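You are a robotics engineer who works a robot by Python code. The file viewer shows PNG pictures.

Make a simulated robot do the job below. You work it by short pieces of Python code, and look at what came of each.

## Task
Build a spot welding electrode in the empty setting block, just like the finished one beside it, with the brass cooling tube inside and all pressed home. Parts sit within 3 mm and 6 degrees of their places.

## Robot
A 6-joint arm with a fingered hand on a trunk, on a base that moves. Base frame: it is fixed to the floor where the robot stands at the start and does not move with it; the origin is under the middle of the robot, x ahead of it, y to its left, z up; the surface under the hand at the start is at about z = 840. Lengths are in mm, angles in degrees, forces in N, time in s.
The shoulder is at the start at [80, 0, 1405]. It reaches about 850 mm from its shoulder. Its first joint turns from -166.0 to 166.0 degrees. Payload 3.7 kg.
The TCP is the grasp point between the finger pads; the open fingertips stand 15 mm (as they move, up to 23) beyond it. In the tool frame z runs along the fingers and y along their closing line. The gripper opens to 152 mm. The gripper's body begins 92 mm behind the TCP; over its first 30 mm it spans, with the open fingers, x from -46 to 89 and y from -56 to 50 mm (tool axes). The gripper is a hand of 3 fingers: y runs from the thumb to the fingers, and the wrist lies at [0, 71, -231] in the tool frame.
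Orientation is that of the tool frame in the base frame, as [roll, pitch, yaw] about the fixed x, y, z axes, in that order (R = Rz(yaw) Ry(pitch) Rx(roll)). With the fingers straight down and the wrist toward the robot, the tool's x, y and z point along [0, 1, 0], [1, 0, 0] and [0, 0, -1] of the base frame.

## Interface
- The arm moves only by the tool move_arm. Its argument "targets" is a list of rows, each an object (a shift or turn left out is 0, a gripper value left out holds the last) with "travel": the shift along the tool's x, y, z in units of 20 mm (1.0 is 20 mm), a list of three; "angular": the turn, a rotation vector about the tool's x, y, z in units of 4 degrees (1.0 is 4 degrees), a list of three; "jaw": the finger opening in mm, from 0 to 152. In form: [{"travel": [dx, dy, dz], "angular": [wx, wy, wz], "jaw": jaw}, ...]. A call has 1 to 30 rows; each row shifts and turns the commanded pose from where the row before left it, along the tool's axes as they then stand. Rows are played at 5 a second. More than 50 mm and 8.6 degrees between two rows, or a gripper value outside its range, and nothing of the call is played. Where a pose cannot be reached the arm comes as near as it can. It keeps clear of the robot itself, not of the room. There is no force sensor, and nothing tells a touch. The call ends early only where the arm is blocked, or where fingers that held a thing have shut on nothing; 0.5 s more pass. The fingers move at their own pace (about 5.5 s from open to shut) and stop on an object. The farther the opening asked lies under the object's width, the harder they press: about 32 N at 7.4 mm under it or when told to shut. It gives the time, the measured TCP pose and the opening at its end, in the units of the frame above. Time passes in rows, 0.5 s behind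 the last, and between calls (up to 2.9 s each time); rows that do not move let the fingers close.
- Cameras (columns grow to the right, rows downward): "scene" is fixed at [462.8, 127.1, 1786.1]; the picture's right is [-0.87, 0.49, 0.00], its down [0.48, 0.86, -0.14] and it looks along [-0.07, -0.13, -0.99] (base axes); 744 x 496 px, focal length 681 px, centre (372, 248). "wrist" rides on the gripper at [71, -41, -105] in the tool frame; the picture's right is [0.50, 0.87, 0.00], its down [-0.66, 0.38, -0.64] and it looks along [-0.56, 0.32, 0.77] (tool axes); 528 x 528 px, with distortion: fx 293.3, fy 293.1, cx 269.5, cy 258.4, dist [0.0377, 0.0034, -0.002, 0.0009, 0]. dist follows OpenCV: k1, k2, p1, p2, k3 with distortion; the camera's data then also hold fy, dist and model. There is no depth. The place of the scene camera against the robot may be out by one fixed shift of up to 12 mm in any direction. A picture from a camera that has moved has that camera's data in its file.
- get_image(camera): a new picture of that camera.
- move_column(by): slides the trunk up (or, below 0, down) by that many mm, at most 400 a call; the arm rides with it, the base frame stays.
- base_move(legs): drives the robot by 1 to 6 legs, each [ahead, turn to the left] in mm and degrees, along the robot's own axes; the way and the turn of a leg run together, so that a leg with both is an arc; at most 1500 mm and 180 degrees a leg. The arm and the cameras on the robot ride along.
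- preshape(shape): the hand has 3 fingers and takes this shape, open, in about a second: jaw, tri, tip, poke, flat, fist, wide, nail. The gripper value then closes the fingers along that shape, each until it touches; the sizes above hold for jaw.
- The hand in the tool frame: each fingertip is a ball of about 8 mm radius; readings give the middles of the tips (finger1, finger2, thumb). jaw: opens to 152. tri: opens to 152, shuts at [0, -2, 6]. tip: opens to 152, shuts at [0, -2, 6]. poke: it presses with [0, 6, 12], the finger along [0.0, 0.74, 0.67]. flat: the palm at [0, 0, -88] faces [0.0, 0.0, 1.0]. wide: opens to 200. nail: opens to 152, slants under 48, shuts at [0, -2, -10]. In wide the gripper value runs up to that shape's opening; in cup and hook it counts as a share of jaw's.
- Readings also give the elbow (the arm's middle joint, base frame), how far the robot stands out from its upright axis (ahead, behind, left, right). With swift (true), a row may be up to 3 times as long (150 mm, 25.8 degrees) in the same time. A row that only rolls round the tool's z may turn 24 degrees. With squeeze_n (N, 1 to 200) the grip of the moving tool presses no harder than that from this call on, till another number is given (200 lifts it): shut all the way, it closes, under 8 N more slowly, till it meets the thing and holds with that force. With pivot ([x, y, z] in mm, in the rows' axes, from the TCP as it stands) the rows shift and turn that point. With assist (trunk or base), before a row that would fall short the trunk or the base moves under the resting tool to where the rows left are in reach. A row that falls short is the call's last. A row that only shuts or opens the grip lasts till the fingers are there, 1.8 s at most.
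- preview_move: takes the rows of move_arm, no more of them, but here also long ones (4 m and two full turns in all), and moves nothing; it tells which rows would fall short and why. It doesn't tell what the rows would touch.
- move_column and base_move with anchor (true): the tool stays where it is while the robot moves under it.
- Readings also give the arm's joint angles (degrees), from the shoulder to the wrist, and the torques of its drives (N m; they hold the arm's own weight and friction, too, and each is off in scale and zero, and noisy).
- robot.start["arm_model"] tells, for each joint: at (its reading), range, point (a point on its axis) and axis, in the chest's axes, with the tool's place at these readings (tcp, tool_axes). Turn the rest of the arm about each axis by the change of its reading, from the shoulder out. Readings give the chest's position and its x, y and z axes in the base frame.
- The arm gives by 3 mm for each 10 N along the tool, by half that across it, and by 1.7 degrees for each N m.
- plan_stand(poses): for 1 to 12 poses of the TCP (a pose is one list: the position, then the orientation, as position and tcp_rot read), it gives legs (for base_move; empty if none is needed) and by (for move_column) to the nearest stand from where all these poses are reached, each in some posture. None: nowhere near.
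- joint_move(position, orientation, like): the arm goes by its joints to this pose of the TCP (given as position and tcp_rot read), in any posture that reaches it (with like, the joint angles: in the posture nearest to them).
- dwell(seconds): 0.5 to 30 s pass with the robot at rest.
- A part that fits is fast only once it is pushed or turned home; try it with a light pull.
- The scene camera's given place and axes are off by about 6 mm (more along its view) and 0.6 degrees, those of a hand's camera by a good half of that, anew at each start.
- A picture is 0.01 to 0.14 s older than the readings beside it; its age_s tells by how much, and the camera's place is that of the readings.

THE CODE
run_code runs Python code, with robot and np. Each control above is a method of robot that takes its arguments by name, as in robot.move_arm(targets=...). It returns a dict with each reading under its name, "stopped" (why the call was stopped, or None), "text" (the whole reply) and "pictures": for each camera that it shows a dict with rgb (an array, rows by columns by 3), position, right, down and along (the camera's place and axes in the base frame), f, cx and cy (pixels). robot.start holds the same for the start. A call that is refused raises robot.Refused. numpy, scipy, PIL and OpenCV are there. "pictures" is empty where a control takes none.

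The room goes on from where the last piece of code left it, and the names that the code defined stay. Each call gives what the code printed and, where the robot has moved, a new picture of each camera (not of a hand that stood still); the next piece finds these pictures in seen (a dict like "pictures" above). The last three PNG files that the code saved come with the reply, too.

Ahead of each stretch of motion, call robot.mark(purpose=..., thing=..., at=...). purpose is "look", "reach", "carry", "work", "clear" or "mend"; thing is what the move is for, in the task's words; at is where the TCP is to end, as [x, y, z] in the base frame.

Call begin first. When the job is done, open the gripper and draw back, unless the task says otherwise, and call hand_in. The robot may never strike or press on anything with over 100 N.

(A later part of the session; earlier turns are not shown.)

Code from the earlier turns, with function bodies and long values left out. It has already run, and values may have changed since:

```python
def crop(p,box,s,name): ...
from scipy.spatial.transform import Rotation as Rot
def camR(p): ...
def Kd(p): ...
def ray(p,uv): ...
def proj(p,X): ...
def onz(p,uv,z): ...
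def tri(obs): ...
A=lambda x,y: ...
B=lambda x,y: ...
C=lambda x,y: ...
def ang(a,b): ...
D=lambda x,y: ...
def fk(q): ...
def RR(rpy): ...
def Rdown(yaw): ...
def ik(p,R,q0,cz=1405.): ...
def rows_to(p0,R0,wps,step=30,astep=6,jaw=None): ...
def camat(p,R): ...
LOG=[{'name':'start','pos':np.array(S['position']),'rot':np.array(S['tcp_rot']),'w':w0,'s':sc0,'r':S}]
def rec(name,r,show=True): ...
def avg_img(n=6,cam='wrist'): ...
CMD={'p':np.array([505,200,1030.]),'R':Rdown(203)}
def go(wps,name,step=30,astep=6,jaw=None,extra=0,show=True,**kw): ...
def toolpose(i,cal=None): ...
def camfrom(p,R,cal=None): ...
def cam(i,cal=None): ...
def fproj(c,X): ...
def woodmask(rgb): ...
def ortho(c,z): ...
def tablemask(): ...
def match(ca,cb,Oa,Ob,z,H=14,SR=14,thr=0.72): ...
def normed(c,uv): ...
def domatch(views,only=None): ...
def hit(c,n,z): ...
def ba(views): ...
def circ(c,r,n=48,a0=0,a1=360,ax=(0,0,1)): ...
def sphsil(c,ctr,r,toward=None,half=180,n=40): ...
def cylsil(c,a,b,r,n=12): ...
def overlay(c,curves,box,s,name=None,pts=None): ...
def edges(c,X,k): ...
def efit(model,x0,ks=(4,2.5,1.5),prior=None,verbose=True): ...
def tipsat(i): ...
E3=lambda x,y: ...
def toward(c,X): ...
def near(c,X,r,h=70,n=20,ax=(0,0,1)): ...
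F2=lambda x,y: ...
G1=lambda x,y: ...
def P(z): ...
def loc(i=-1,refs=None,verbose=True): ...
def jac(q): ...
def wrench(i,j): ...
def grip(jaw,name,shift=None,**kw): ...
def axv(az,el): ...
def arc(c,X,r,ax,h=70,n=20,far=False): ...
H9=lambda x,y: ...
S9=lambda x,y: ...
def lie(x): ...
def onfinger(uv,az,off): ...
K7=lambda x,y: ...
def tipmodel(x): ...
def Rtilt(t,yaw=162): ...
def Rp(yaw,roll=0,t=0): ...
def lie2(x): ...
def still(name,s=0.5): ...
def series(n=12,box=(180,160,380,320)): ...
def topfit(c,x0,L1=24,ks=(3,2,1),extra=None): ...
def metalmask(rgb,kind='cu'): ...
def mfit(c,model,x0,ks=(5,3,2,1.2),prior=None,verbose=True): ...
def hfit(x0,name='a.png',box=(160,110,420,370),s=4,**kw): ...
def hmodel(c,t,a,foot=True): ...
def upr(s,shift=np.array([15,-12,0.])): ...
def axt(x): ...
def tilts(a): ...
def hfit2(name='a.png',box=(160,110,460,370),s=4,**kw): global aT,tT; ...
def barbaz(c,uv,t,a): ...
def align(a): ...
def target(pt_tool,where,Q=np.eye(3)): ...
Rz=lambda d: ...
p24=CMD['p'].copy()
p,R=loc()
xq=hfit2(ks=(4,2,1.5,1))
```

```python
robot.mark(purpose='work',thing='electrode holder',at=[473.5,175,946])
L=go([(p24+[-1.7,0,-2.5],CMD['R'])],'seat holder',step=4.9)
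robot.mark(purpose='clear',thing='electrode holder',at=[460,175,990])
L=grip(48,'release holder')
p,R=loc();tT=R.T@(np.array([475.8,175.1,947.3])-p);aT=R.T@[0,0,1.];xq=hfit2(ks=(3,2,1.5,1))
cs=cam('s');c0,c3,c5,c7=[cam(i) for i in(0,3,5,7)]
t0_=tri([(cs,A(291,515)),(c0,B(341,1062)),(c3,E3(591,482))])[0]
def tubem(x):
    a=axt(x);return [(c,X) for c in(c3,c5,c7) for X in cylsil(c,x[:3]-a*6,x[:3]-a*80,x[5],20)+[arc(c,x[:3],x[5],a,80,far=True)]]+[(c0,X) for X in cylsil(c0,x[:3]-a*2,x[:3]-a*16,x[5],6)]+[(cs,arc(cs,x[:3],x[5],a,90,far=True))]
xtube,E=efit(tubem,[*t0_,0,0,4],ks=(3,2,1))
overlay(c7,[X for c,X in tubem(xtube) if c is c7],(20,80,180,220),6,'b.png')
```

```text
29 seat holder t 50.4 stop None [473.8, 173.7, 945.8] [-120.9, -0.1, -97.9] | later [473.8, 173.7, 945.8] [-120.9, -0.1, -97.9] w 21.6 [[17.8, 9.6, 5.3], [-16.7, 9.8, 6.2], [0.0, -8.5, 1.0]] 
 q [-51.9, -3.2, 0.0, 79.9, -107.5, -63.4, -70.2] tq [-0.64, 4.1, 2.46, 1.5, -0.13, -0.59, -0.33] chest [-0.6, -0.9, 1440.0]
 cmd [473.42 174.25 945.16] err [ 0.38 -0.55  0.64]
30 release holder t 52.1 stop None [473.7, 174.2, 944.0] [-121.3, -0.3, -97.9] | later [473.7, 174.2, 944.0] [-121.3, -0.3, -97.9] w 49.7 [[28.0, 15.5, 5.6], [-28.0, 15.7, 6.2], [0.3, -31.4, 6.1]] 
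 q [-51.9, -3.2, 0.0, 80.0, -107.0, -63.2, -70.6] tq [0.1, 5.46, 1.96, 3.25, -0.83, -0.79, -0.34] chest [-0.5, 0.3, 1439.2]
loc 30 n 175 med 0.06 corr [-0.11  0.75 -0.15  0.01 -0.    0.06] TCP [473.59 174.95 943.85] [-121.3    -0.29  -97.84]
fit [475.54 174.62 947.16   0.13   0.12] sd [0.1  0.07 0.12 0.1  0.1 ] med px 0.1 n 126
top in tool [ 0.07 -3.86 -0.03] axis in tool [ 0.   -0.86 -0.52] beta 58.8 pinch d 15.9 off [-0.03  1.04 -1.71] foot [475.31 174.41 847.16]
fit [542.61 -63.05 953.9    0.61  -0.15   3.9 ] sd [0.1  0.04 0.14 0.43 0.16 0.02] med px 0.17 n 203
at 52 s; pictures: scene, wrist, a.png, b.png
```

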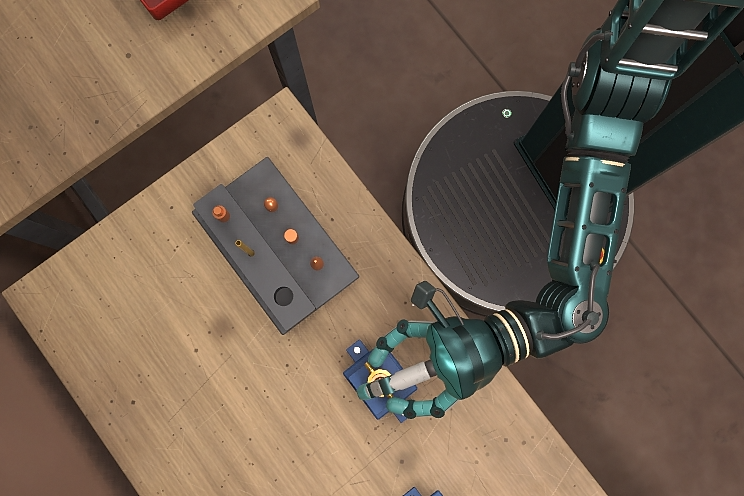

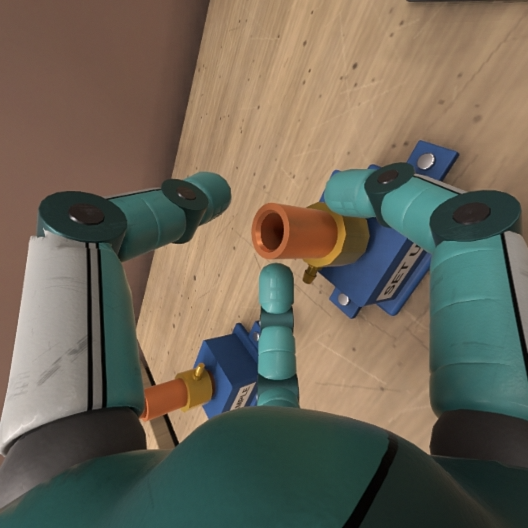

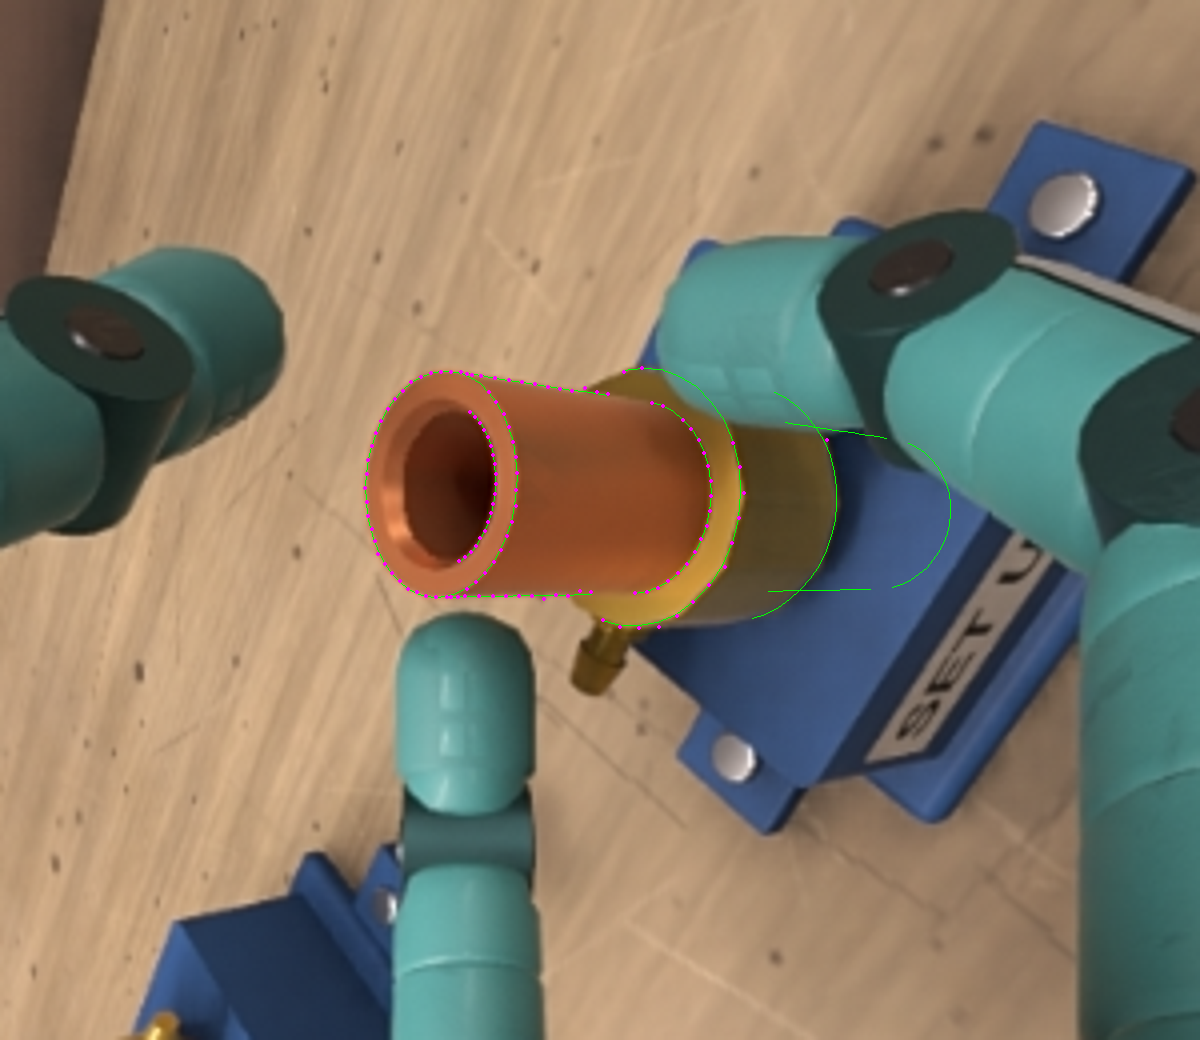

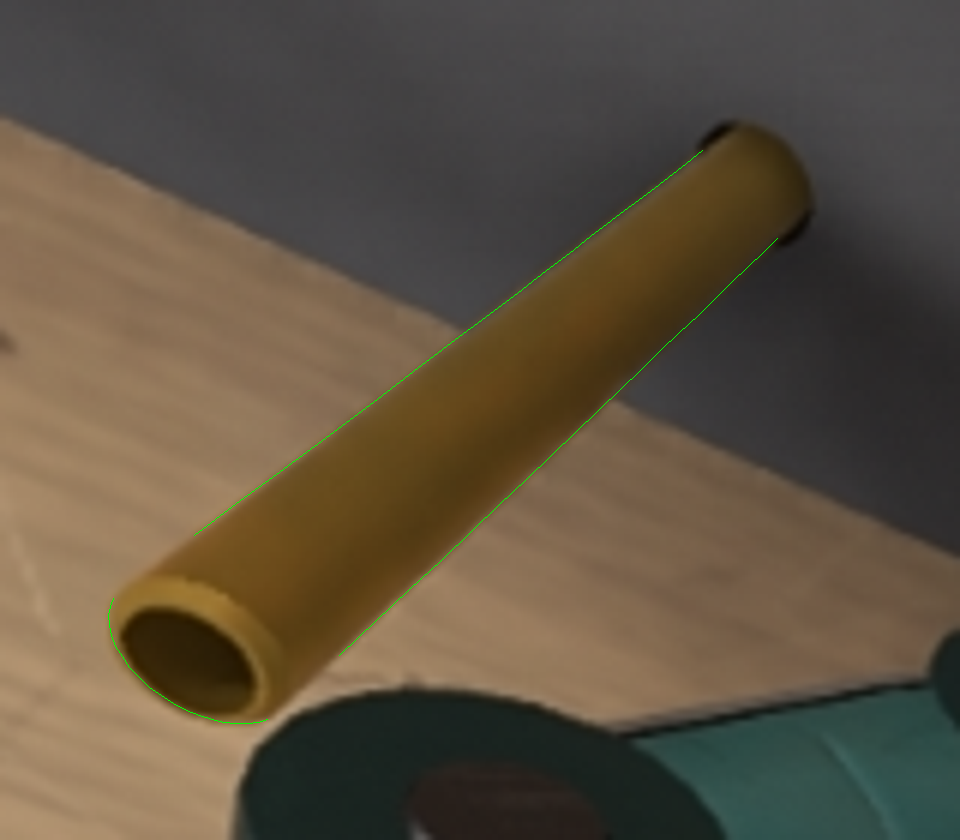

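```python
HT=xq[:3].copy();print('barb',barbaz(cam(-1),(160+594/4,110+680/4),xq[:3],axt(xq)))
p,R=toolpose(len(LOG)-1)
def slerp(R0,R1,s):return R0@Rot.from_rotvec(Rot.from_matrix(R0.T@R1).as_rotvec()*s).as_matrix()
RW=Rdown(240)
wps=[(CMD['p']+[0,0,38],CMD['R'],48,13),([488,140,1000],slerp(CMD['R'],RW,0.3),48),([538,-45,1000],slerp(CMD['R'],RW,0.95),26),([542.6,-63,980],RW,26,10)]
rows,_,_=rows_to(CMD['p'],CMD['R'],wps,step=26,astep=7)
q=np.array(LOG[-1]['r']['joint angles']);pp=CMD['p'].copy();RRr=CMD['R'].copy();ok=True
for r_ in rows:
    pp=pp+RRr@np.array(r_['travel'])*20;RRr=RRr@Rot.from_rotvec(np.radians(np.array(r_['angular'])*4)).as_matrix();q2_,e=ik(pp,RRr,q,1440);ok&=e<.5 and np.abs(q2_-q).max()<20;q=q2_;print(pp.round(0),q.round(0),round(e,1))
t=robot.preview_move(targets=rows)['text'];print(t)
if ok and t.startswith('every'):
    robot.mark(purpose='reach',thing='brass cooling tube',at=[542.6,-63,948])
    L=go(wps,'above tube',step=26,astep=7,squeeze_n=6);p,R=loc()
    ims2,_=avg_img(6,'scene');crop(ims2,(345,345,415,425),12,'a.png')
    c=cam(-1);a=axt(xtube);overlay(c,cylsil(c,xtube[:3],xtube[:3]-a*88,4)+[circ(xtube[:3],4)],(200,100,360,300),5,'b.png')
```

```text
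barb (np.float64(98.76445285899888), np.float64(29.767488190907276))
[473. 174. 958.] [ -52.   -4.    0.   84. -105.  -62.  -74.] 0.0
[473. 174. 970.] [ -52.   -5.    0.   88. -104.  -62.  -77.] 0.0
[473. 174. 983.] [ -52.   -5.    0.   91. -102.  -61.  -81.] 0.0
[478. 163. 989.] [-49.  -5.   0.  97. -92. -59. -90.] 0.0
[483. 151. 994.] [ -46.   -5.    0.  103.  -81.  -58. -100.] 0.0
[ 488.  140. 1000.] [ -42.   -3.    0.  107.  -71.  -60. -110.] 0.0
[ 494.  117. 1000.] [ -36.   -2.    0.  110.  -62.  -60. -118.] 0.0
[ 500.   94. 1000.] [ -30.   -1.    0.  112.  -53.  -61. -125.] 0.0
[ 507.   71. 1000.] [ -24.    1.    0.  113.  -45.  -63. -133.] 0.0
[ 513.   47. 1000.] [ -18.    3.    0.  113.  -37.  -66. -139.] 0.0
[ 519.   24. 1000.] [ -13.    7.    0.  112.  -31.  -70. -145.] 0.0
[ 526.    1. 1000.] [  -8.   10.    0.  110.  -26.  -74. -149.] 0.0
[ 532.  -22. 1000.] [  -3.   14.    0.  106.  -22.  -77. -153.] 0.0
[ 538.  -45. 1000.] [   1.   18.    0.  101.  -19.  -81. -155.] 0.0
[540. -51. 993.] [   2.   19.    0.   99.  -18.  -80. -156.] 0.0
[541. -57. 987.] [   3.   19.    0.   97.  -17.  -79. -156.] 0.0
[543. -63. 980.] [   4.   20.    0.   95.  -17.  -79. -156.] 0.0
every row is in reach
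fingertips at the last pose, as now bent (base frame): [[514.0, -79.0, 974.0], [542.0, -31.0, 974.0], [569.0, -79.0, 974.0]]
31 above tube t 56.1 stop None [541.4, -62.8, 980.1] [-179.8, 0.1, -120.0] | later [541.4, -62.8, 980.1] [-179.8, 0.1, -120.0] w 26.4 [[17.7, 11.0, 5.9], [-18.4, 10.4, 6.4], [-0.1, -20.6, 5.7]] 
 q [3.9, 19.9, 0.0, 95.3, -16.8, -78.4, -156.0] tq [-0.04, 10.64, 1.97, 3.61, -0.23, 0.16, -0.22] chest [-0.7, 0.5, 1439.2]
 cmd [542.6 -63.  980. ] err [-1.2  0.2  0.1]
loc 31 n 192 med 0.06 corr [ 0.77 -0.06 -0.18 -0.02  0.03 -0.05] TCP [542.17 -62.86 979.92] [-179.81    0.07 -120.05]
at 56 s; pictures: scene, wrist, a.png, b.png
```

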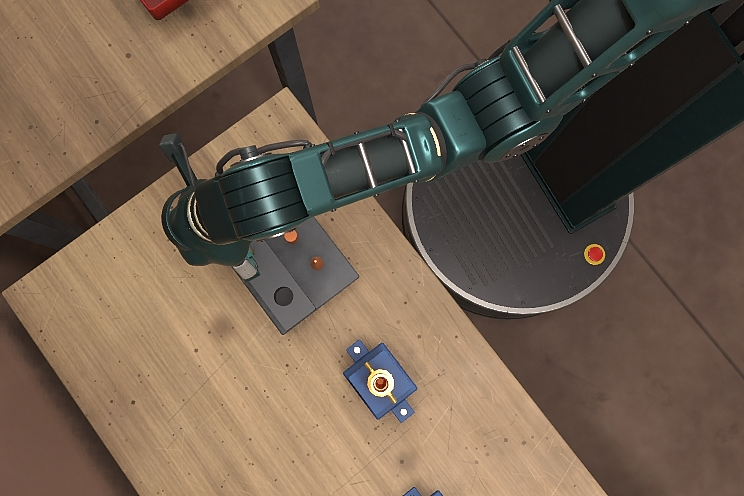

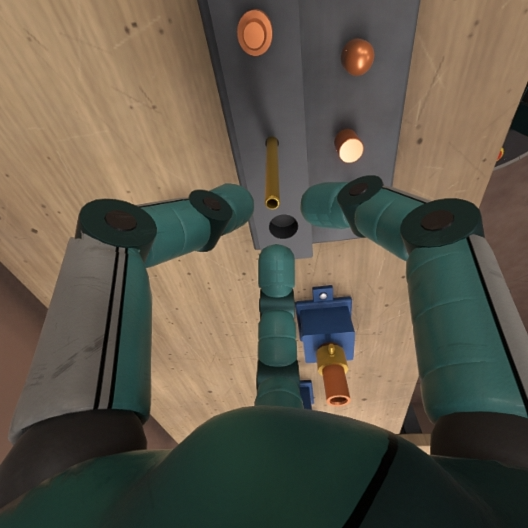

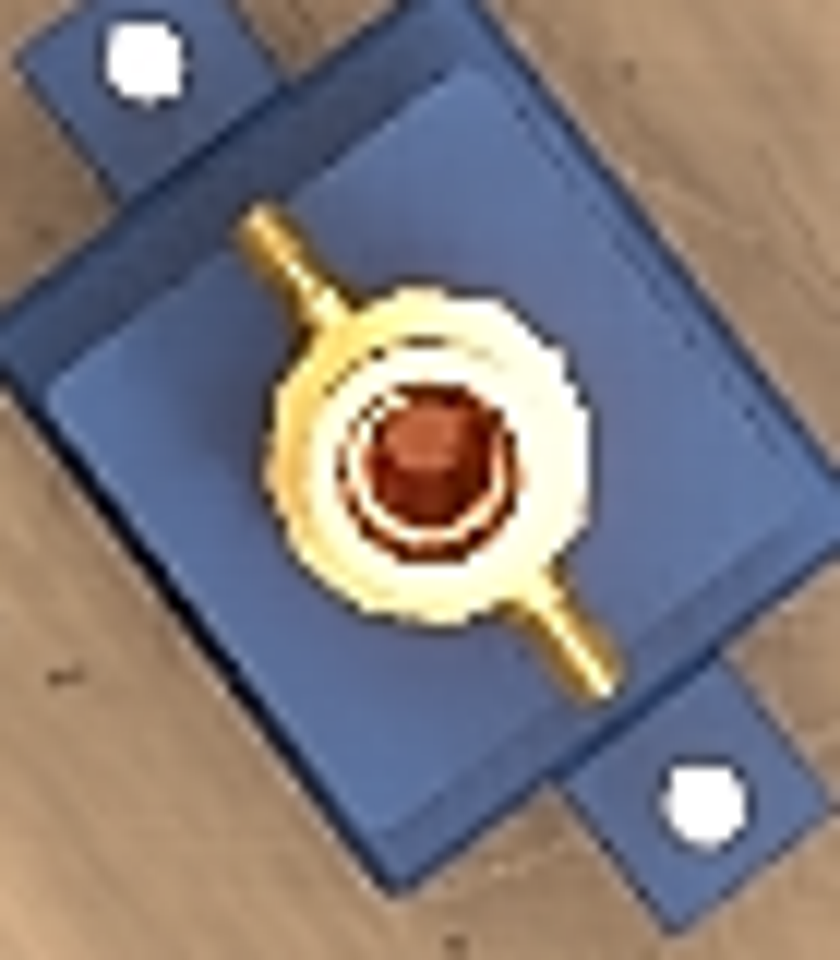

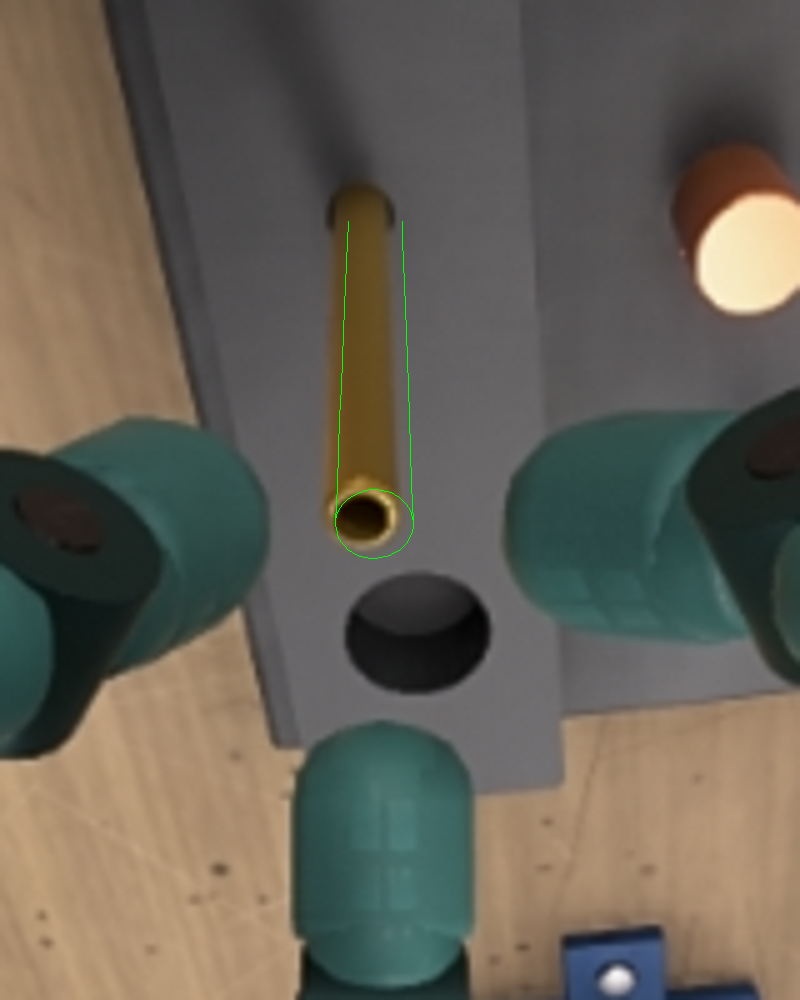

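```python
c31=cam(31)
def tubem(x):
    a=axt(x);return [(c,X) for c in(c3,c5,c7,c31) for X in cylsil(c,x[:3]-a*6,x[:3]-a*80,x[5],20)+[circ(x[:3],x[6],24)]]
xtube,E=efit(tubem,[543.6,-63.5,953.5,0,0,3.8,2.8],ks=(2,1.5,1))
s0=tri([(cs,A(186,352)),(c31,(254.5,33)),(c3,E3(184,99))])[0];print(s0)
def shm(x):return [(c,circ(x[:3],x[3],24)) for c in(c3,c31)]+[(c31,circ(x[:3]-[0,0,x[5]],x[4]))]+[(c,near(c,x[:3]-[0,0,x[5]],x[4],100)) for c in(c3,c5)]+[(c3,X) for X in cylsil(c3,x[:3]-[0,0,14],x[:3]-[0,0,36],x[4])]
xs,E=efit(shm,[*s0,5,9,11],ks=(2,1.5,1))
d0=tri([(cs,A(453,320)),(c31,(358.5,57)),(c0,B(214,830))])[0];print(d0)
xcap,E=efit(lambda x:[(c,sphsil(c,x[:3],x[3],[0,0,1],85)) for c in(cs,c0,cam(1),c31)],[*d0,9],ks=(2,1.5,1))
overlay(c31,[X for c,X in shm(xs)+tubem(xtube) if c is c31]+[sphsil(c31,xcap[:3],xcap[3])],(220,0,400,220),5,'a.png')
overlay(c3,[X for c,X in shm(xs)+tubem(xtube) if c is c3]+[near(c3,np.r_[xs[:2],865.5],9)],(20,0,220,140),6,'b.png')
rk,E=efit(lambda x:[(c,circ(x[:3],x[3])) for c in(c31,cam(20),cam(21))],[532.8,10.8,865.5,13],ks=(3,1.5,1))
c20=cam(20);overlay(c20,[circ(rk[:3]-[0,0,d],rk[3]) for d in(0,20)],(400,0,500,100),8,'c.png')
```

```text
fit [543.86 -63.55 953.51   0.05   0.04   3.97   2.89] sd [0.04 0.02 0.06 0.07 0.04 0.01 0.02] med px 0.18 n 256
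[ 552.88 -128.72  902.01]
fit [ 552.74 -127.97  903.29    5.04    9.04    9.72] sd [0.02 0.02 0.1  0.02 0.02 0.12] med px 0.09 n 137
[ 488.43 -113.24  859.55]
fit [ 488.42 -112.74  859.15    8.98] sd [0.05 0.05 0.16 0.06] med px 0.11 n 147
fit [533.62  10.81 865.48  13.33] sd [0.03 0.02 0.06 0.02] med px 0.1 n 144
at 56 s; pictures: a.png, b.png, c.png
```

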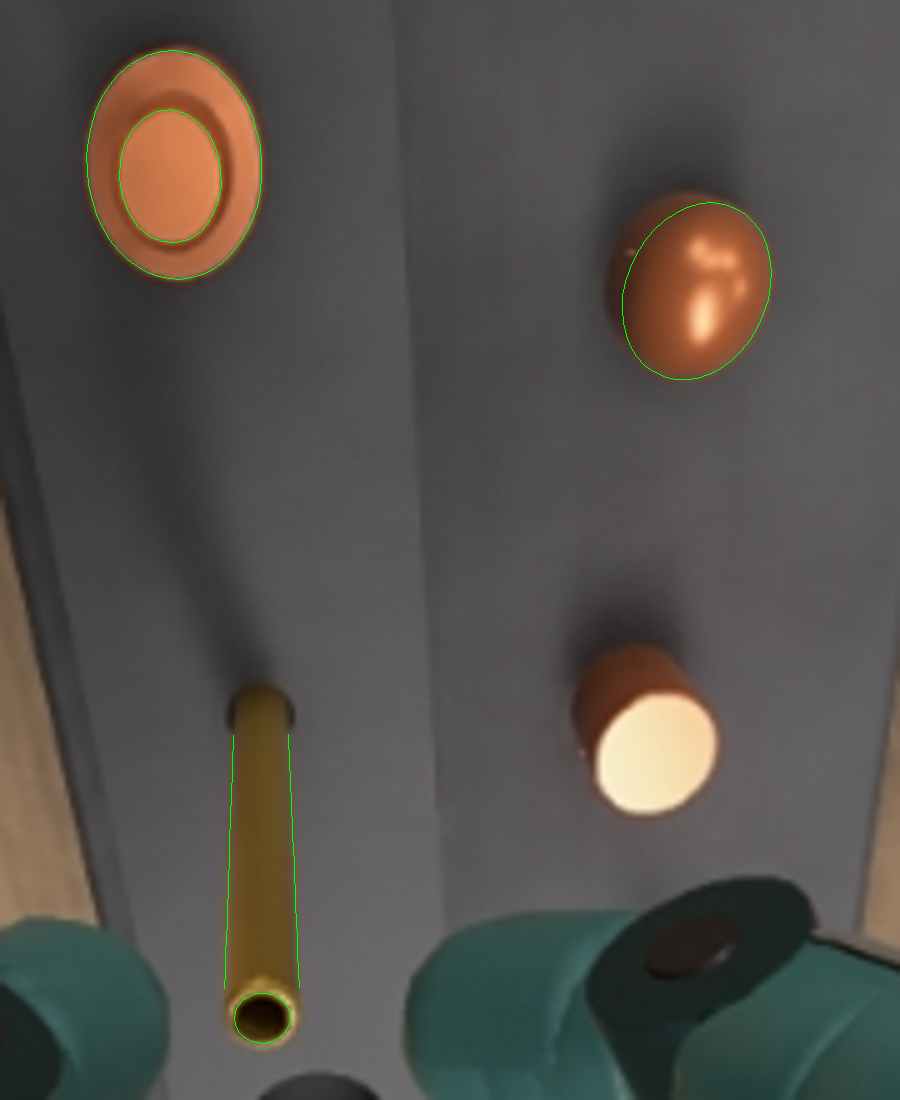

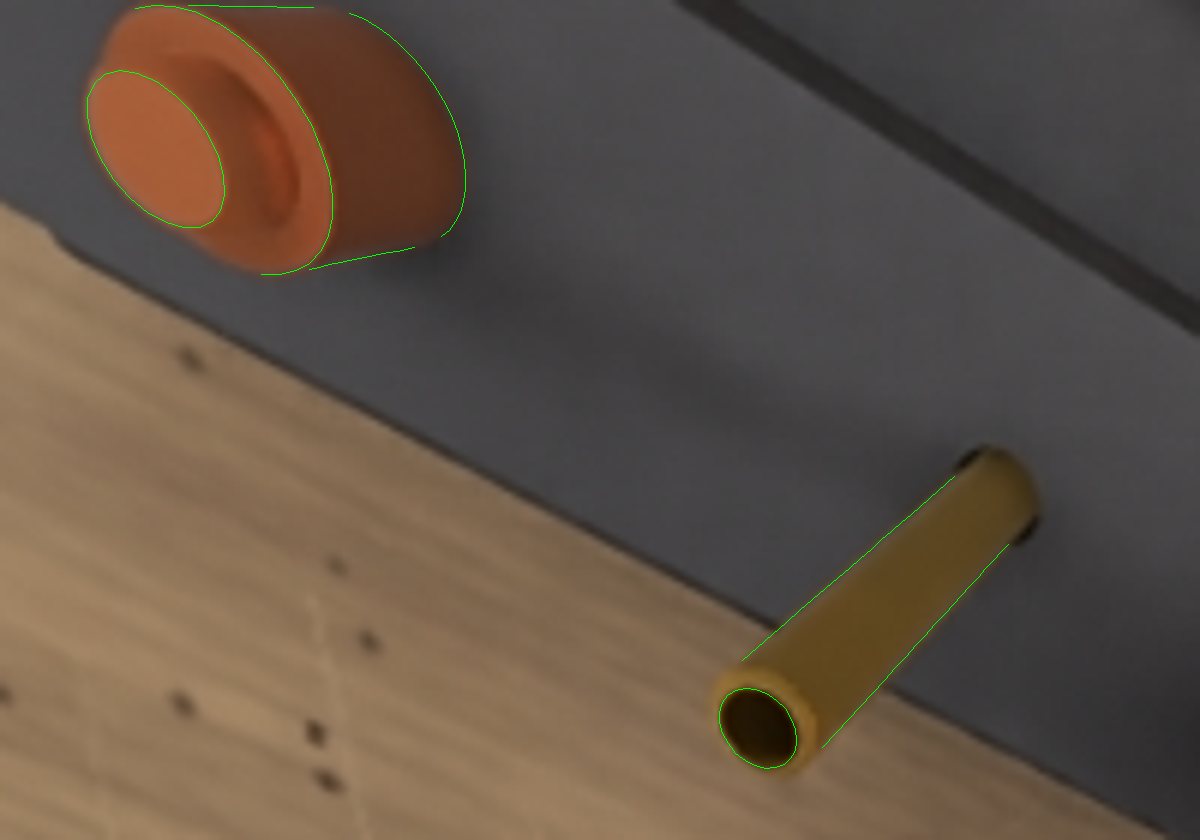

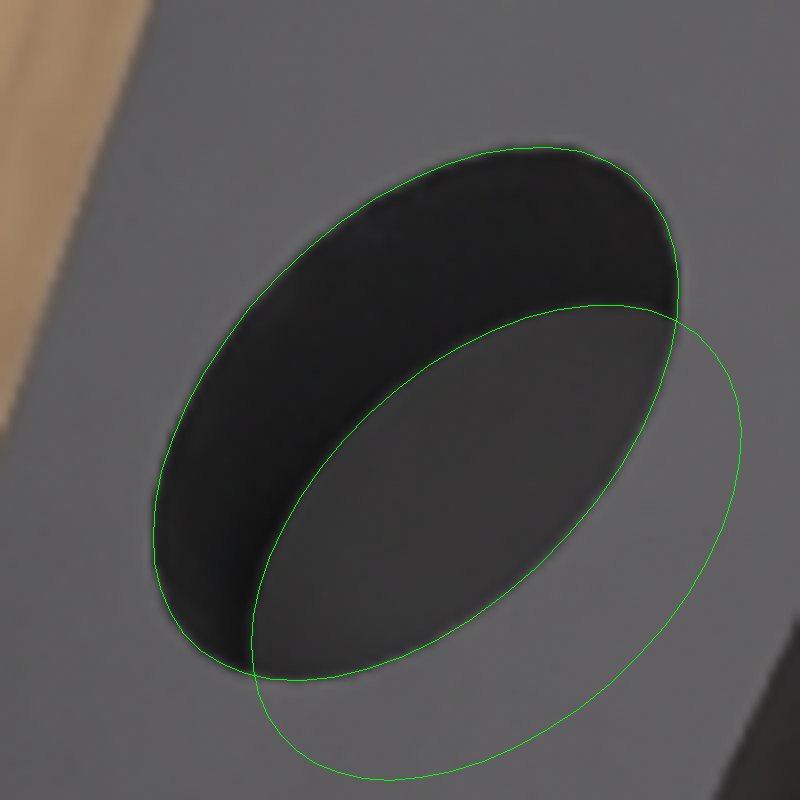

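```python
Z3=np.zeros(3)
robot.mark(purpose='reach',thing='brass cooling tube',at=[543.9,-63.5,949])
L=go([target(Z3,[xtube[0],xtube[1],966]),target(Z3,[xtube[0],xtube[1],949])],'at tube',step=9)
p,R=loc();print(p-xtube[:3])
if np.linalg.norm(p[:2]-xtube[:2])<1.5 and abs(p[2]-949)<2:
    d=np.r_[xtube[:2]-p[:2],0]
    L=grip(0,'grip tube',shift=d if np.linalg.norm(d)>0.6 else None,squeeze_n=6);p,R=loc()
def tmodel(c,t,a,Lv=104,foot=True):
    m=[(circ(t,2.9,24,ax=a),'br'),(arc(c,t-a*0.7,4,a,80,far=True),'br')]+[(X,'br') for X in cylsil(c,t-a*30,t-a*Lv,4,30)]
    if foot:m+=[(arc(c,t-a*107.3,3.9,a,60,10),'br')]
    return m
def tfit(t,a,Lv=104,foot=True,name='a.png',box=(200,80,360,290),**kw):
    c=cam(-1);p,R=toolpose(len(LOG)-1);mod=lambda x:tmodel(c,x[:3],axt(x),Lv,foot)
    x,pts=mfit(c,mod,[*t,*tilts(a)],**kw);a=axt(x);tt=R.T@(x[:3]-p);at=R.T@a
    print('top in tool',tt,'axis in tool',(at*100),'foot',x[:3]-a*108)
    overlay(c,[X for X,_ in mod(x)],box,5,name,pts);return x,tt,at
x,tT,aT=tfit(xtube[:3],np.array([0,0,1.]),82,False,ks=(3,2,1))
```

```text
32 at tube t 57.3 stop None [541.7, -62.6, 947.9] [-179.9, 0.0, -120.0] | later [541.7, -62.6, 947.9] [-179.9, 0.0, -120.0] w 26.4 [[17.7, 11.0, 5.9], [-18.4, 10.4, 6.4], [-0.1, -20.6, 5.7]] 
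 q [3.9, 18.7, 0.0, 90.0, -17.3, -72.3, -154.1] tq [-0.13, 10.2, 1.77, 4.18, -0.22, 0.26, -0.32] chest [-0.4, 0.3, 1439.2]
 cmd [544.29 -63.69 949.08] err [-2.59  1.09 -1.18]
loc 32 n 187 med 0.07 corr [ 1.33 -0.63  0.15  0.01 -0.03 -0.05] TCP [543.03 -63.23 948.05] [-179.88    0.02 -120.05]
[-0.83  0.32 -5.46]
33 grip tube t 59.1 stop None [544.0, -64.1, 948.5] [-179.8, 0.0, -120.0] | later [544.0, -64.1, 948.5] [-179.8, 0.0, -120.0] w 6.3 [[10.4, 5.5, 6.2], [-7.3, 3.8, 5.9], [-0.1, -11.2, 4.9]] 
 q [4.0, 19.0, 0.0, 89.5, -17.3, -72.1, -154.1] tq [0.12, 10.9, 2.15, 3.69, -0.19, 0.11, -0.3] chest [-0.4, 0.3, 1439.2]
loc 33 n 159 med 0.07 corr [ 0.91  0.01 -0.34  0.05 -0.01 -0.04] TCP [544.91 -64.09 948.16] [-179.82    0.05 -120.04]
fit [544.   -58.85 943.52   0.09   1.32] sd [0.07 0.72 0.98 0.1  0.81] med px 0.19 n 63
top in tool [-4.08  3.43  4.64] axis in tool [ -2.17   0.69 -99.97] foot [543.82 -61.34 835.55]
at 59 s; pictures: scene, wrist, a.png
```

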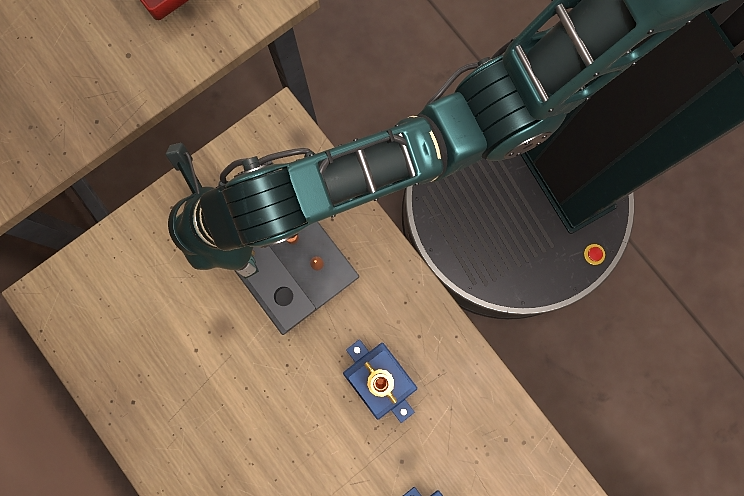

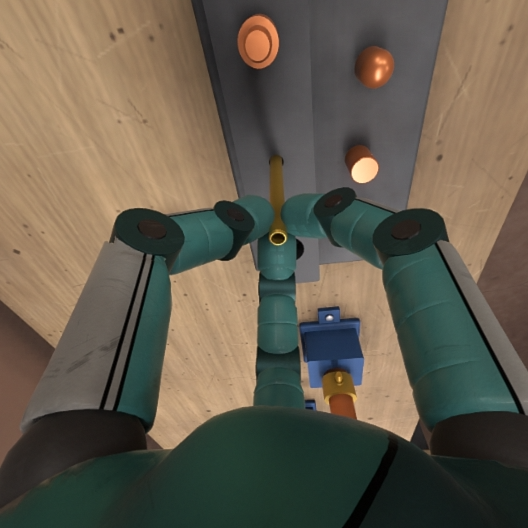

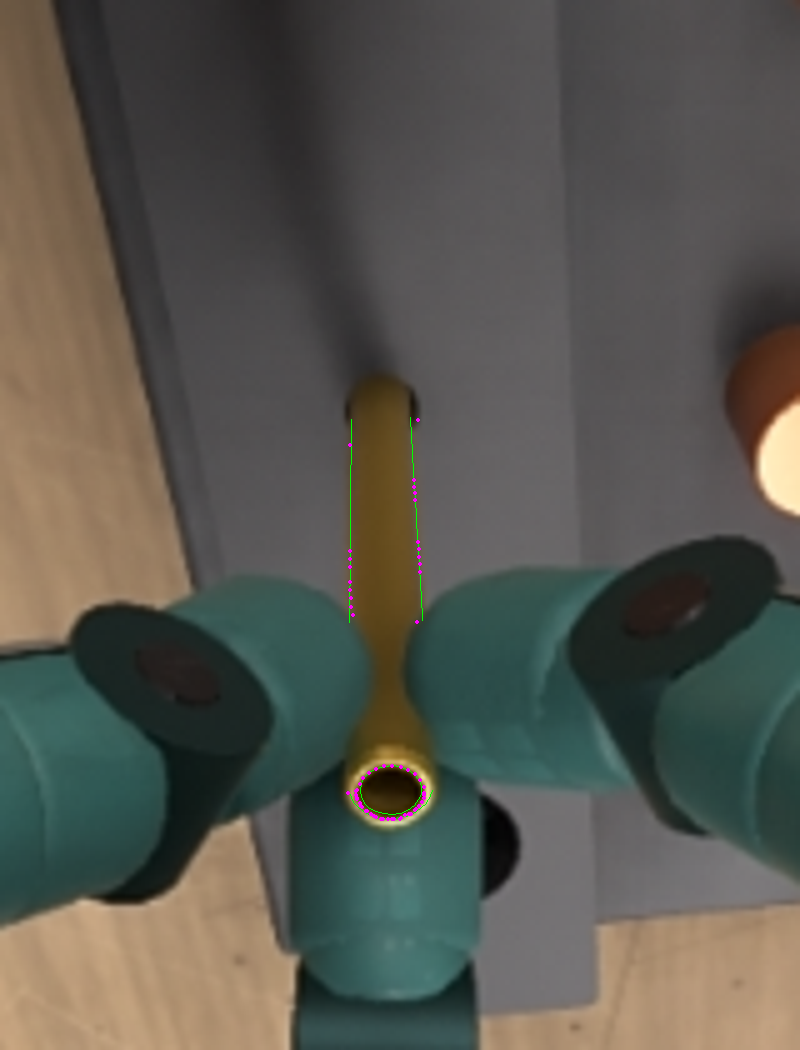

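```python
def tubetop(ztool=None,z=None):
    c=cam(-1);p,R=toolpose(len(LOG)-1)
    zz=z if z is not None else (p+R@[0,0,ztool])[2];t=p+R@tT
    x,E=efit(lambda x:[(c,circ([x[0],x[1],zz],x[2],32))],[t[0],t[1],2.9],ks=(2,1.5,1),verbose=False)
    X=np.array([x[0],x[1],zz]);print('top',X,'r',x[2].round(2),'tool',R.T@(X-p));return X,R.T@(X-p)
p,R=toolpose(33);tT=R.T@(onz(cam(33),(278.3,238.4),953.5)-p);X,tT=tubetop(z=953.5)
robot.mark(purpose='carry',thing='brass cooling tube',at=[475.5,174.6,965])
L=go([(CMD['p']+[-0.4,0.6,13],CMD['R'])],'tube up 12',step=6.5)
p,R=loc();X,tT=tubetop(ztool=tT[2])
crop(cam(-1),(200,80,360,290),5,'a.png')
```

```text
top [544.28 -65.89 953.5 ] r 2.87 tool [ 1.87 -0.37 -5.34]
34 tube up 12 t 60.1 stop None [542.7, -63.0, 962.0] [-179.8, 0.1, -120.0] | later [542.7, -63.0, 962.0] [-179.8, 0.1, -120.0] w 6.3 [[10.4, 5.5, 6.2], [-7.3, 3.8, 5.9], [-0.1, -11.2, 4.9]] 
 q [4.0, 19.3, 0.0, 92.0, -17.0, -74.7, -154.9] tq [0.22, 11.54, 1.82, 3.67, -0.08, 0.01, -0.3] chest [-0.4, 0.3, 1439.2]
 cmd [544.72 -63.42 962.08] err [-2.02  0.42 -0.08]
loc 34 n 149 med 0.06 corr [ 1.18 -0.55 -0.73 -0.05  0.01 -0.03] TCP [543.88 -63.55 961.27] [-179.78    0.05 -120.03]
top [543.25 -65.21 966.61] r 2.83 tool [ 1.75 -0.31 -5.34]
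at 60 s; pictures: scene, wrist, a.png
```

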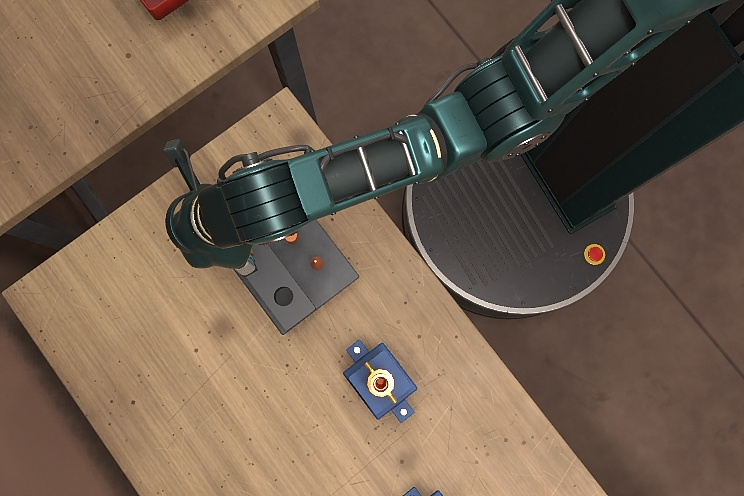

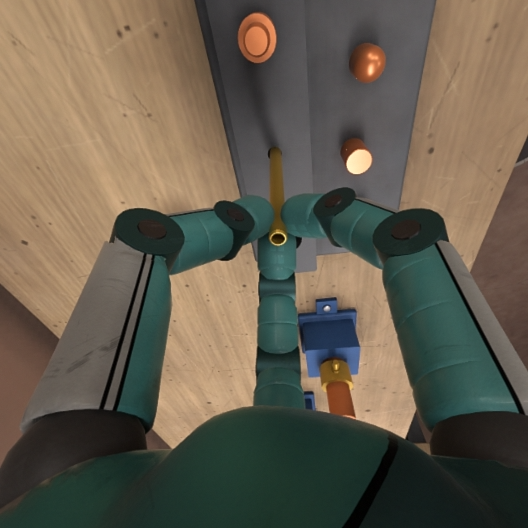

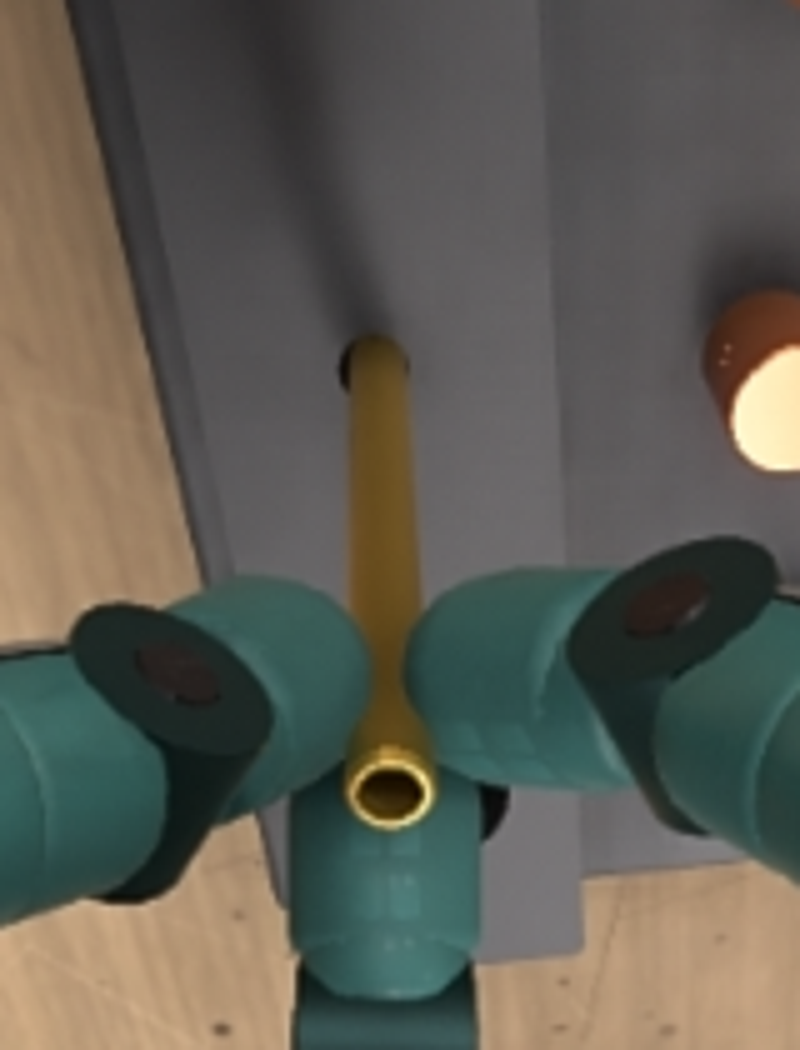

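```python
robot.mark(purpose='carry',thing='brass cooling tube',at=[475.5,174.6,965])
L=go([(CMD['p']+[0,0,20],RW,None,10),([536,-35,1012],RW)],'tube out',step=15)
p,R=loc();X,tT=tubetop(ztool=tT[2])
def tubeaxis(a0,Lv=104,foot=True):
    c=cam(-1);p,R=toolpose(len(LOG)-1);t=p+R@tT
    def m(x):
        a=axt(np.r_[0,0,0,x[:2]]);return [(c,X) for X in cylsil(c,t-a*38,t-a*Lv,x[2],25)+([arc(c,t-a*107.3,3.9,a,60,10)] if foot else [])]
    x,E=efit(m,[*tilts(a0),4],ks=(4,2,1));a=axt(np.r_[0,0,0,x[:2]]);print('foot',t-a*108,'tool',R.T@(t-a*108-p))
    overlay(c,[X for _,X in m(x)],(200,80,360,290),5,'a.png',np.vstack([e[0][e[2]] for e in E]));return R.T@a
aT=tubeaxis(np.array([0,-0.015,1.]))
```

```text
35 tube out t 61.6 stop None [535.2, -35.5, 1010.6] [-179.7, 0.1, -120.0] | later [535.2, -35.5, 1010.6] [-179.7, 0.1, -120.0] w 6.3 [[10.4, 5.5, 6.2], [-7.3, 3.8, 5.9], [-0.1, -11.2, 4.9]] 
 q [0.0, 20.4, 0.0, 101.6, -18.9, -85.9, -154.7] tq [-0.23, 11.14, 2.24, 3.17, -0.03, 0.03, -0.38] chest [-0.4, 0.4, 1439.2]
 cmd [ 536.  -35. 1012.] err [-0.8 -0.5 -1.4]
loc 35 n 179 med 0.06 corr [ 0.    0.15  0.16 -0.02 -0.   -0.05] TCP [ 535.2   -35.35 1010.76] [-179.69    0.08 -120.05]
top [ 534.55  -36.98 1016.1 ] r 2.82 tool [ 1.73 -0.29 -5.34]
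fit [-0.06 -1.11  3.99] sd [0.03 0.05 0.03] med px 0.17 n 58
foot [534.67 -34.88 908.12] tool [  0.01   1.25 102.63]
at 62 s; pictures: scene, wrist, a.png
```

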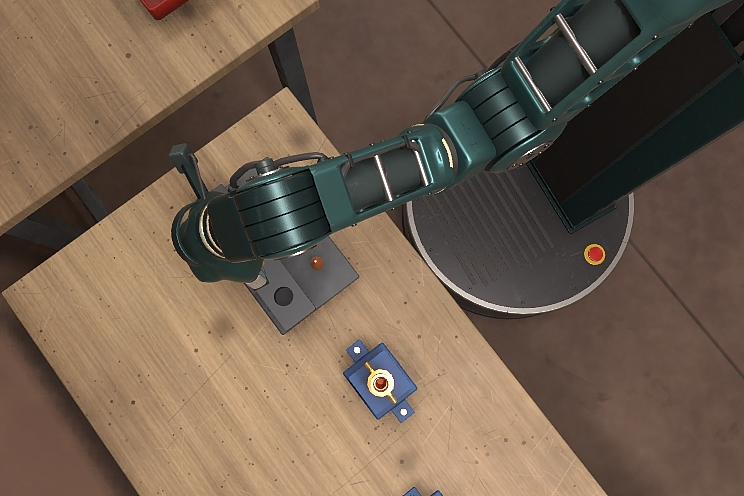

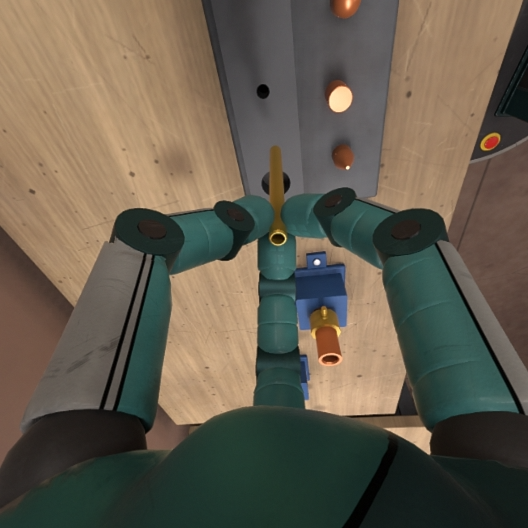

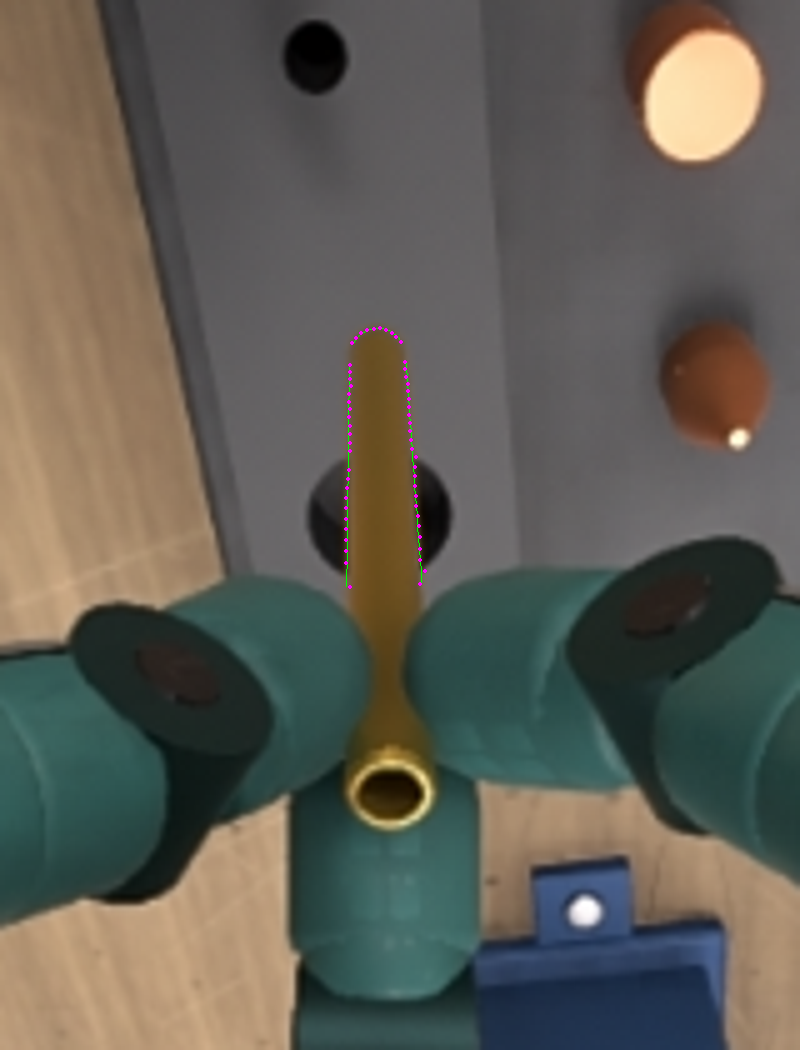

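```python
p,R=toolpose(len(LOG)-1);fT=tT-aT*108;Q=align(R@aT)
wps=[target(fT,[500,90,956],Q),target(fT,[477,169,960],Q),target(fT,HT+[0,0,5],Q)+(None,5)]
t=robot.preview_move(targets=rows_to(CMD['p'],CMD['R'],wps,step=22)[0])['text'];print(t)
if t.startswith('every'):
    L=go(wps,'tube over holder',step=22)
    p,R=loc();X,tT2=tubetop(ztool=tT[2]);c=cam(-1)
    x,E=efit(lambda x:[(c,near(c,np.r_[x,HT[2]],12.5,150,50))],HT[:2],ks=(2,1.5,1));print('foot-mouth',p+R@fT-np.r_[x,HT[2]],tilts(R@aT))
    overlay(c,[circ(np.r_[x,HT[2]],12.5),circ(p+R@fT,4)],(235,105,315,195),10,'a.png')
```

```text
every row is in reach
fingertips at the last pose, as now bent (base frame): [[466.0, 170.0, 1049.0], [476.0, 184.0, 1049.0], [485.0, 171.0, 1050.0]]
36 tube over holder t 64.7 stop None [474.7, 176.3, 1054.2] [-179.5, -0.9, -120.0] | later [474.7, 176.3, 1054.2] [-179.5, -0.9, -120.0] w 6.7 [[9.7, 5.5, 4.8], [-7.3, 3.8, 5.9], [-0.1, -11.2, 4.9]] 
 q [-32.8, 24.7, 0.0, 105.1, -37.2, -105.5, -135.7] tq [0.27, 10.9, 1.85, 3.27, -0.17, 0.04, -0.29] chest [-0.6, 0.4, 1439.2]
 cmd [ 476.98  176.5  1056.03] err [-2.28 -0.2  -1.83]
loc 36 n 247 med 0.04 corr [ 1.22 -0.27  0.62 -0.02 -0.   -0.02] TCP [ 475.92  176.03 1054.82] [-179.49   -0.91 -120.02]
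top [ 475.33  174.6  1060.16] r 2.8 tool [ 1.62 -0.25 -5.31]
fit [475.17 174.52] sd [0.05 0.06] med px 0.18 n 48
foot-mouth [-0.36  0.26  5.03] [np.float64(0.26403716716169645), np.float64(-0.15342067205103774)]
at 65 s; pictures: scene, wrist, a.png
```

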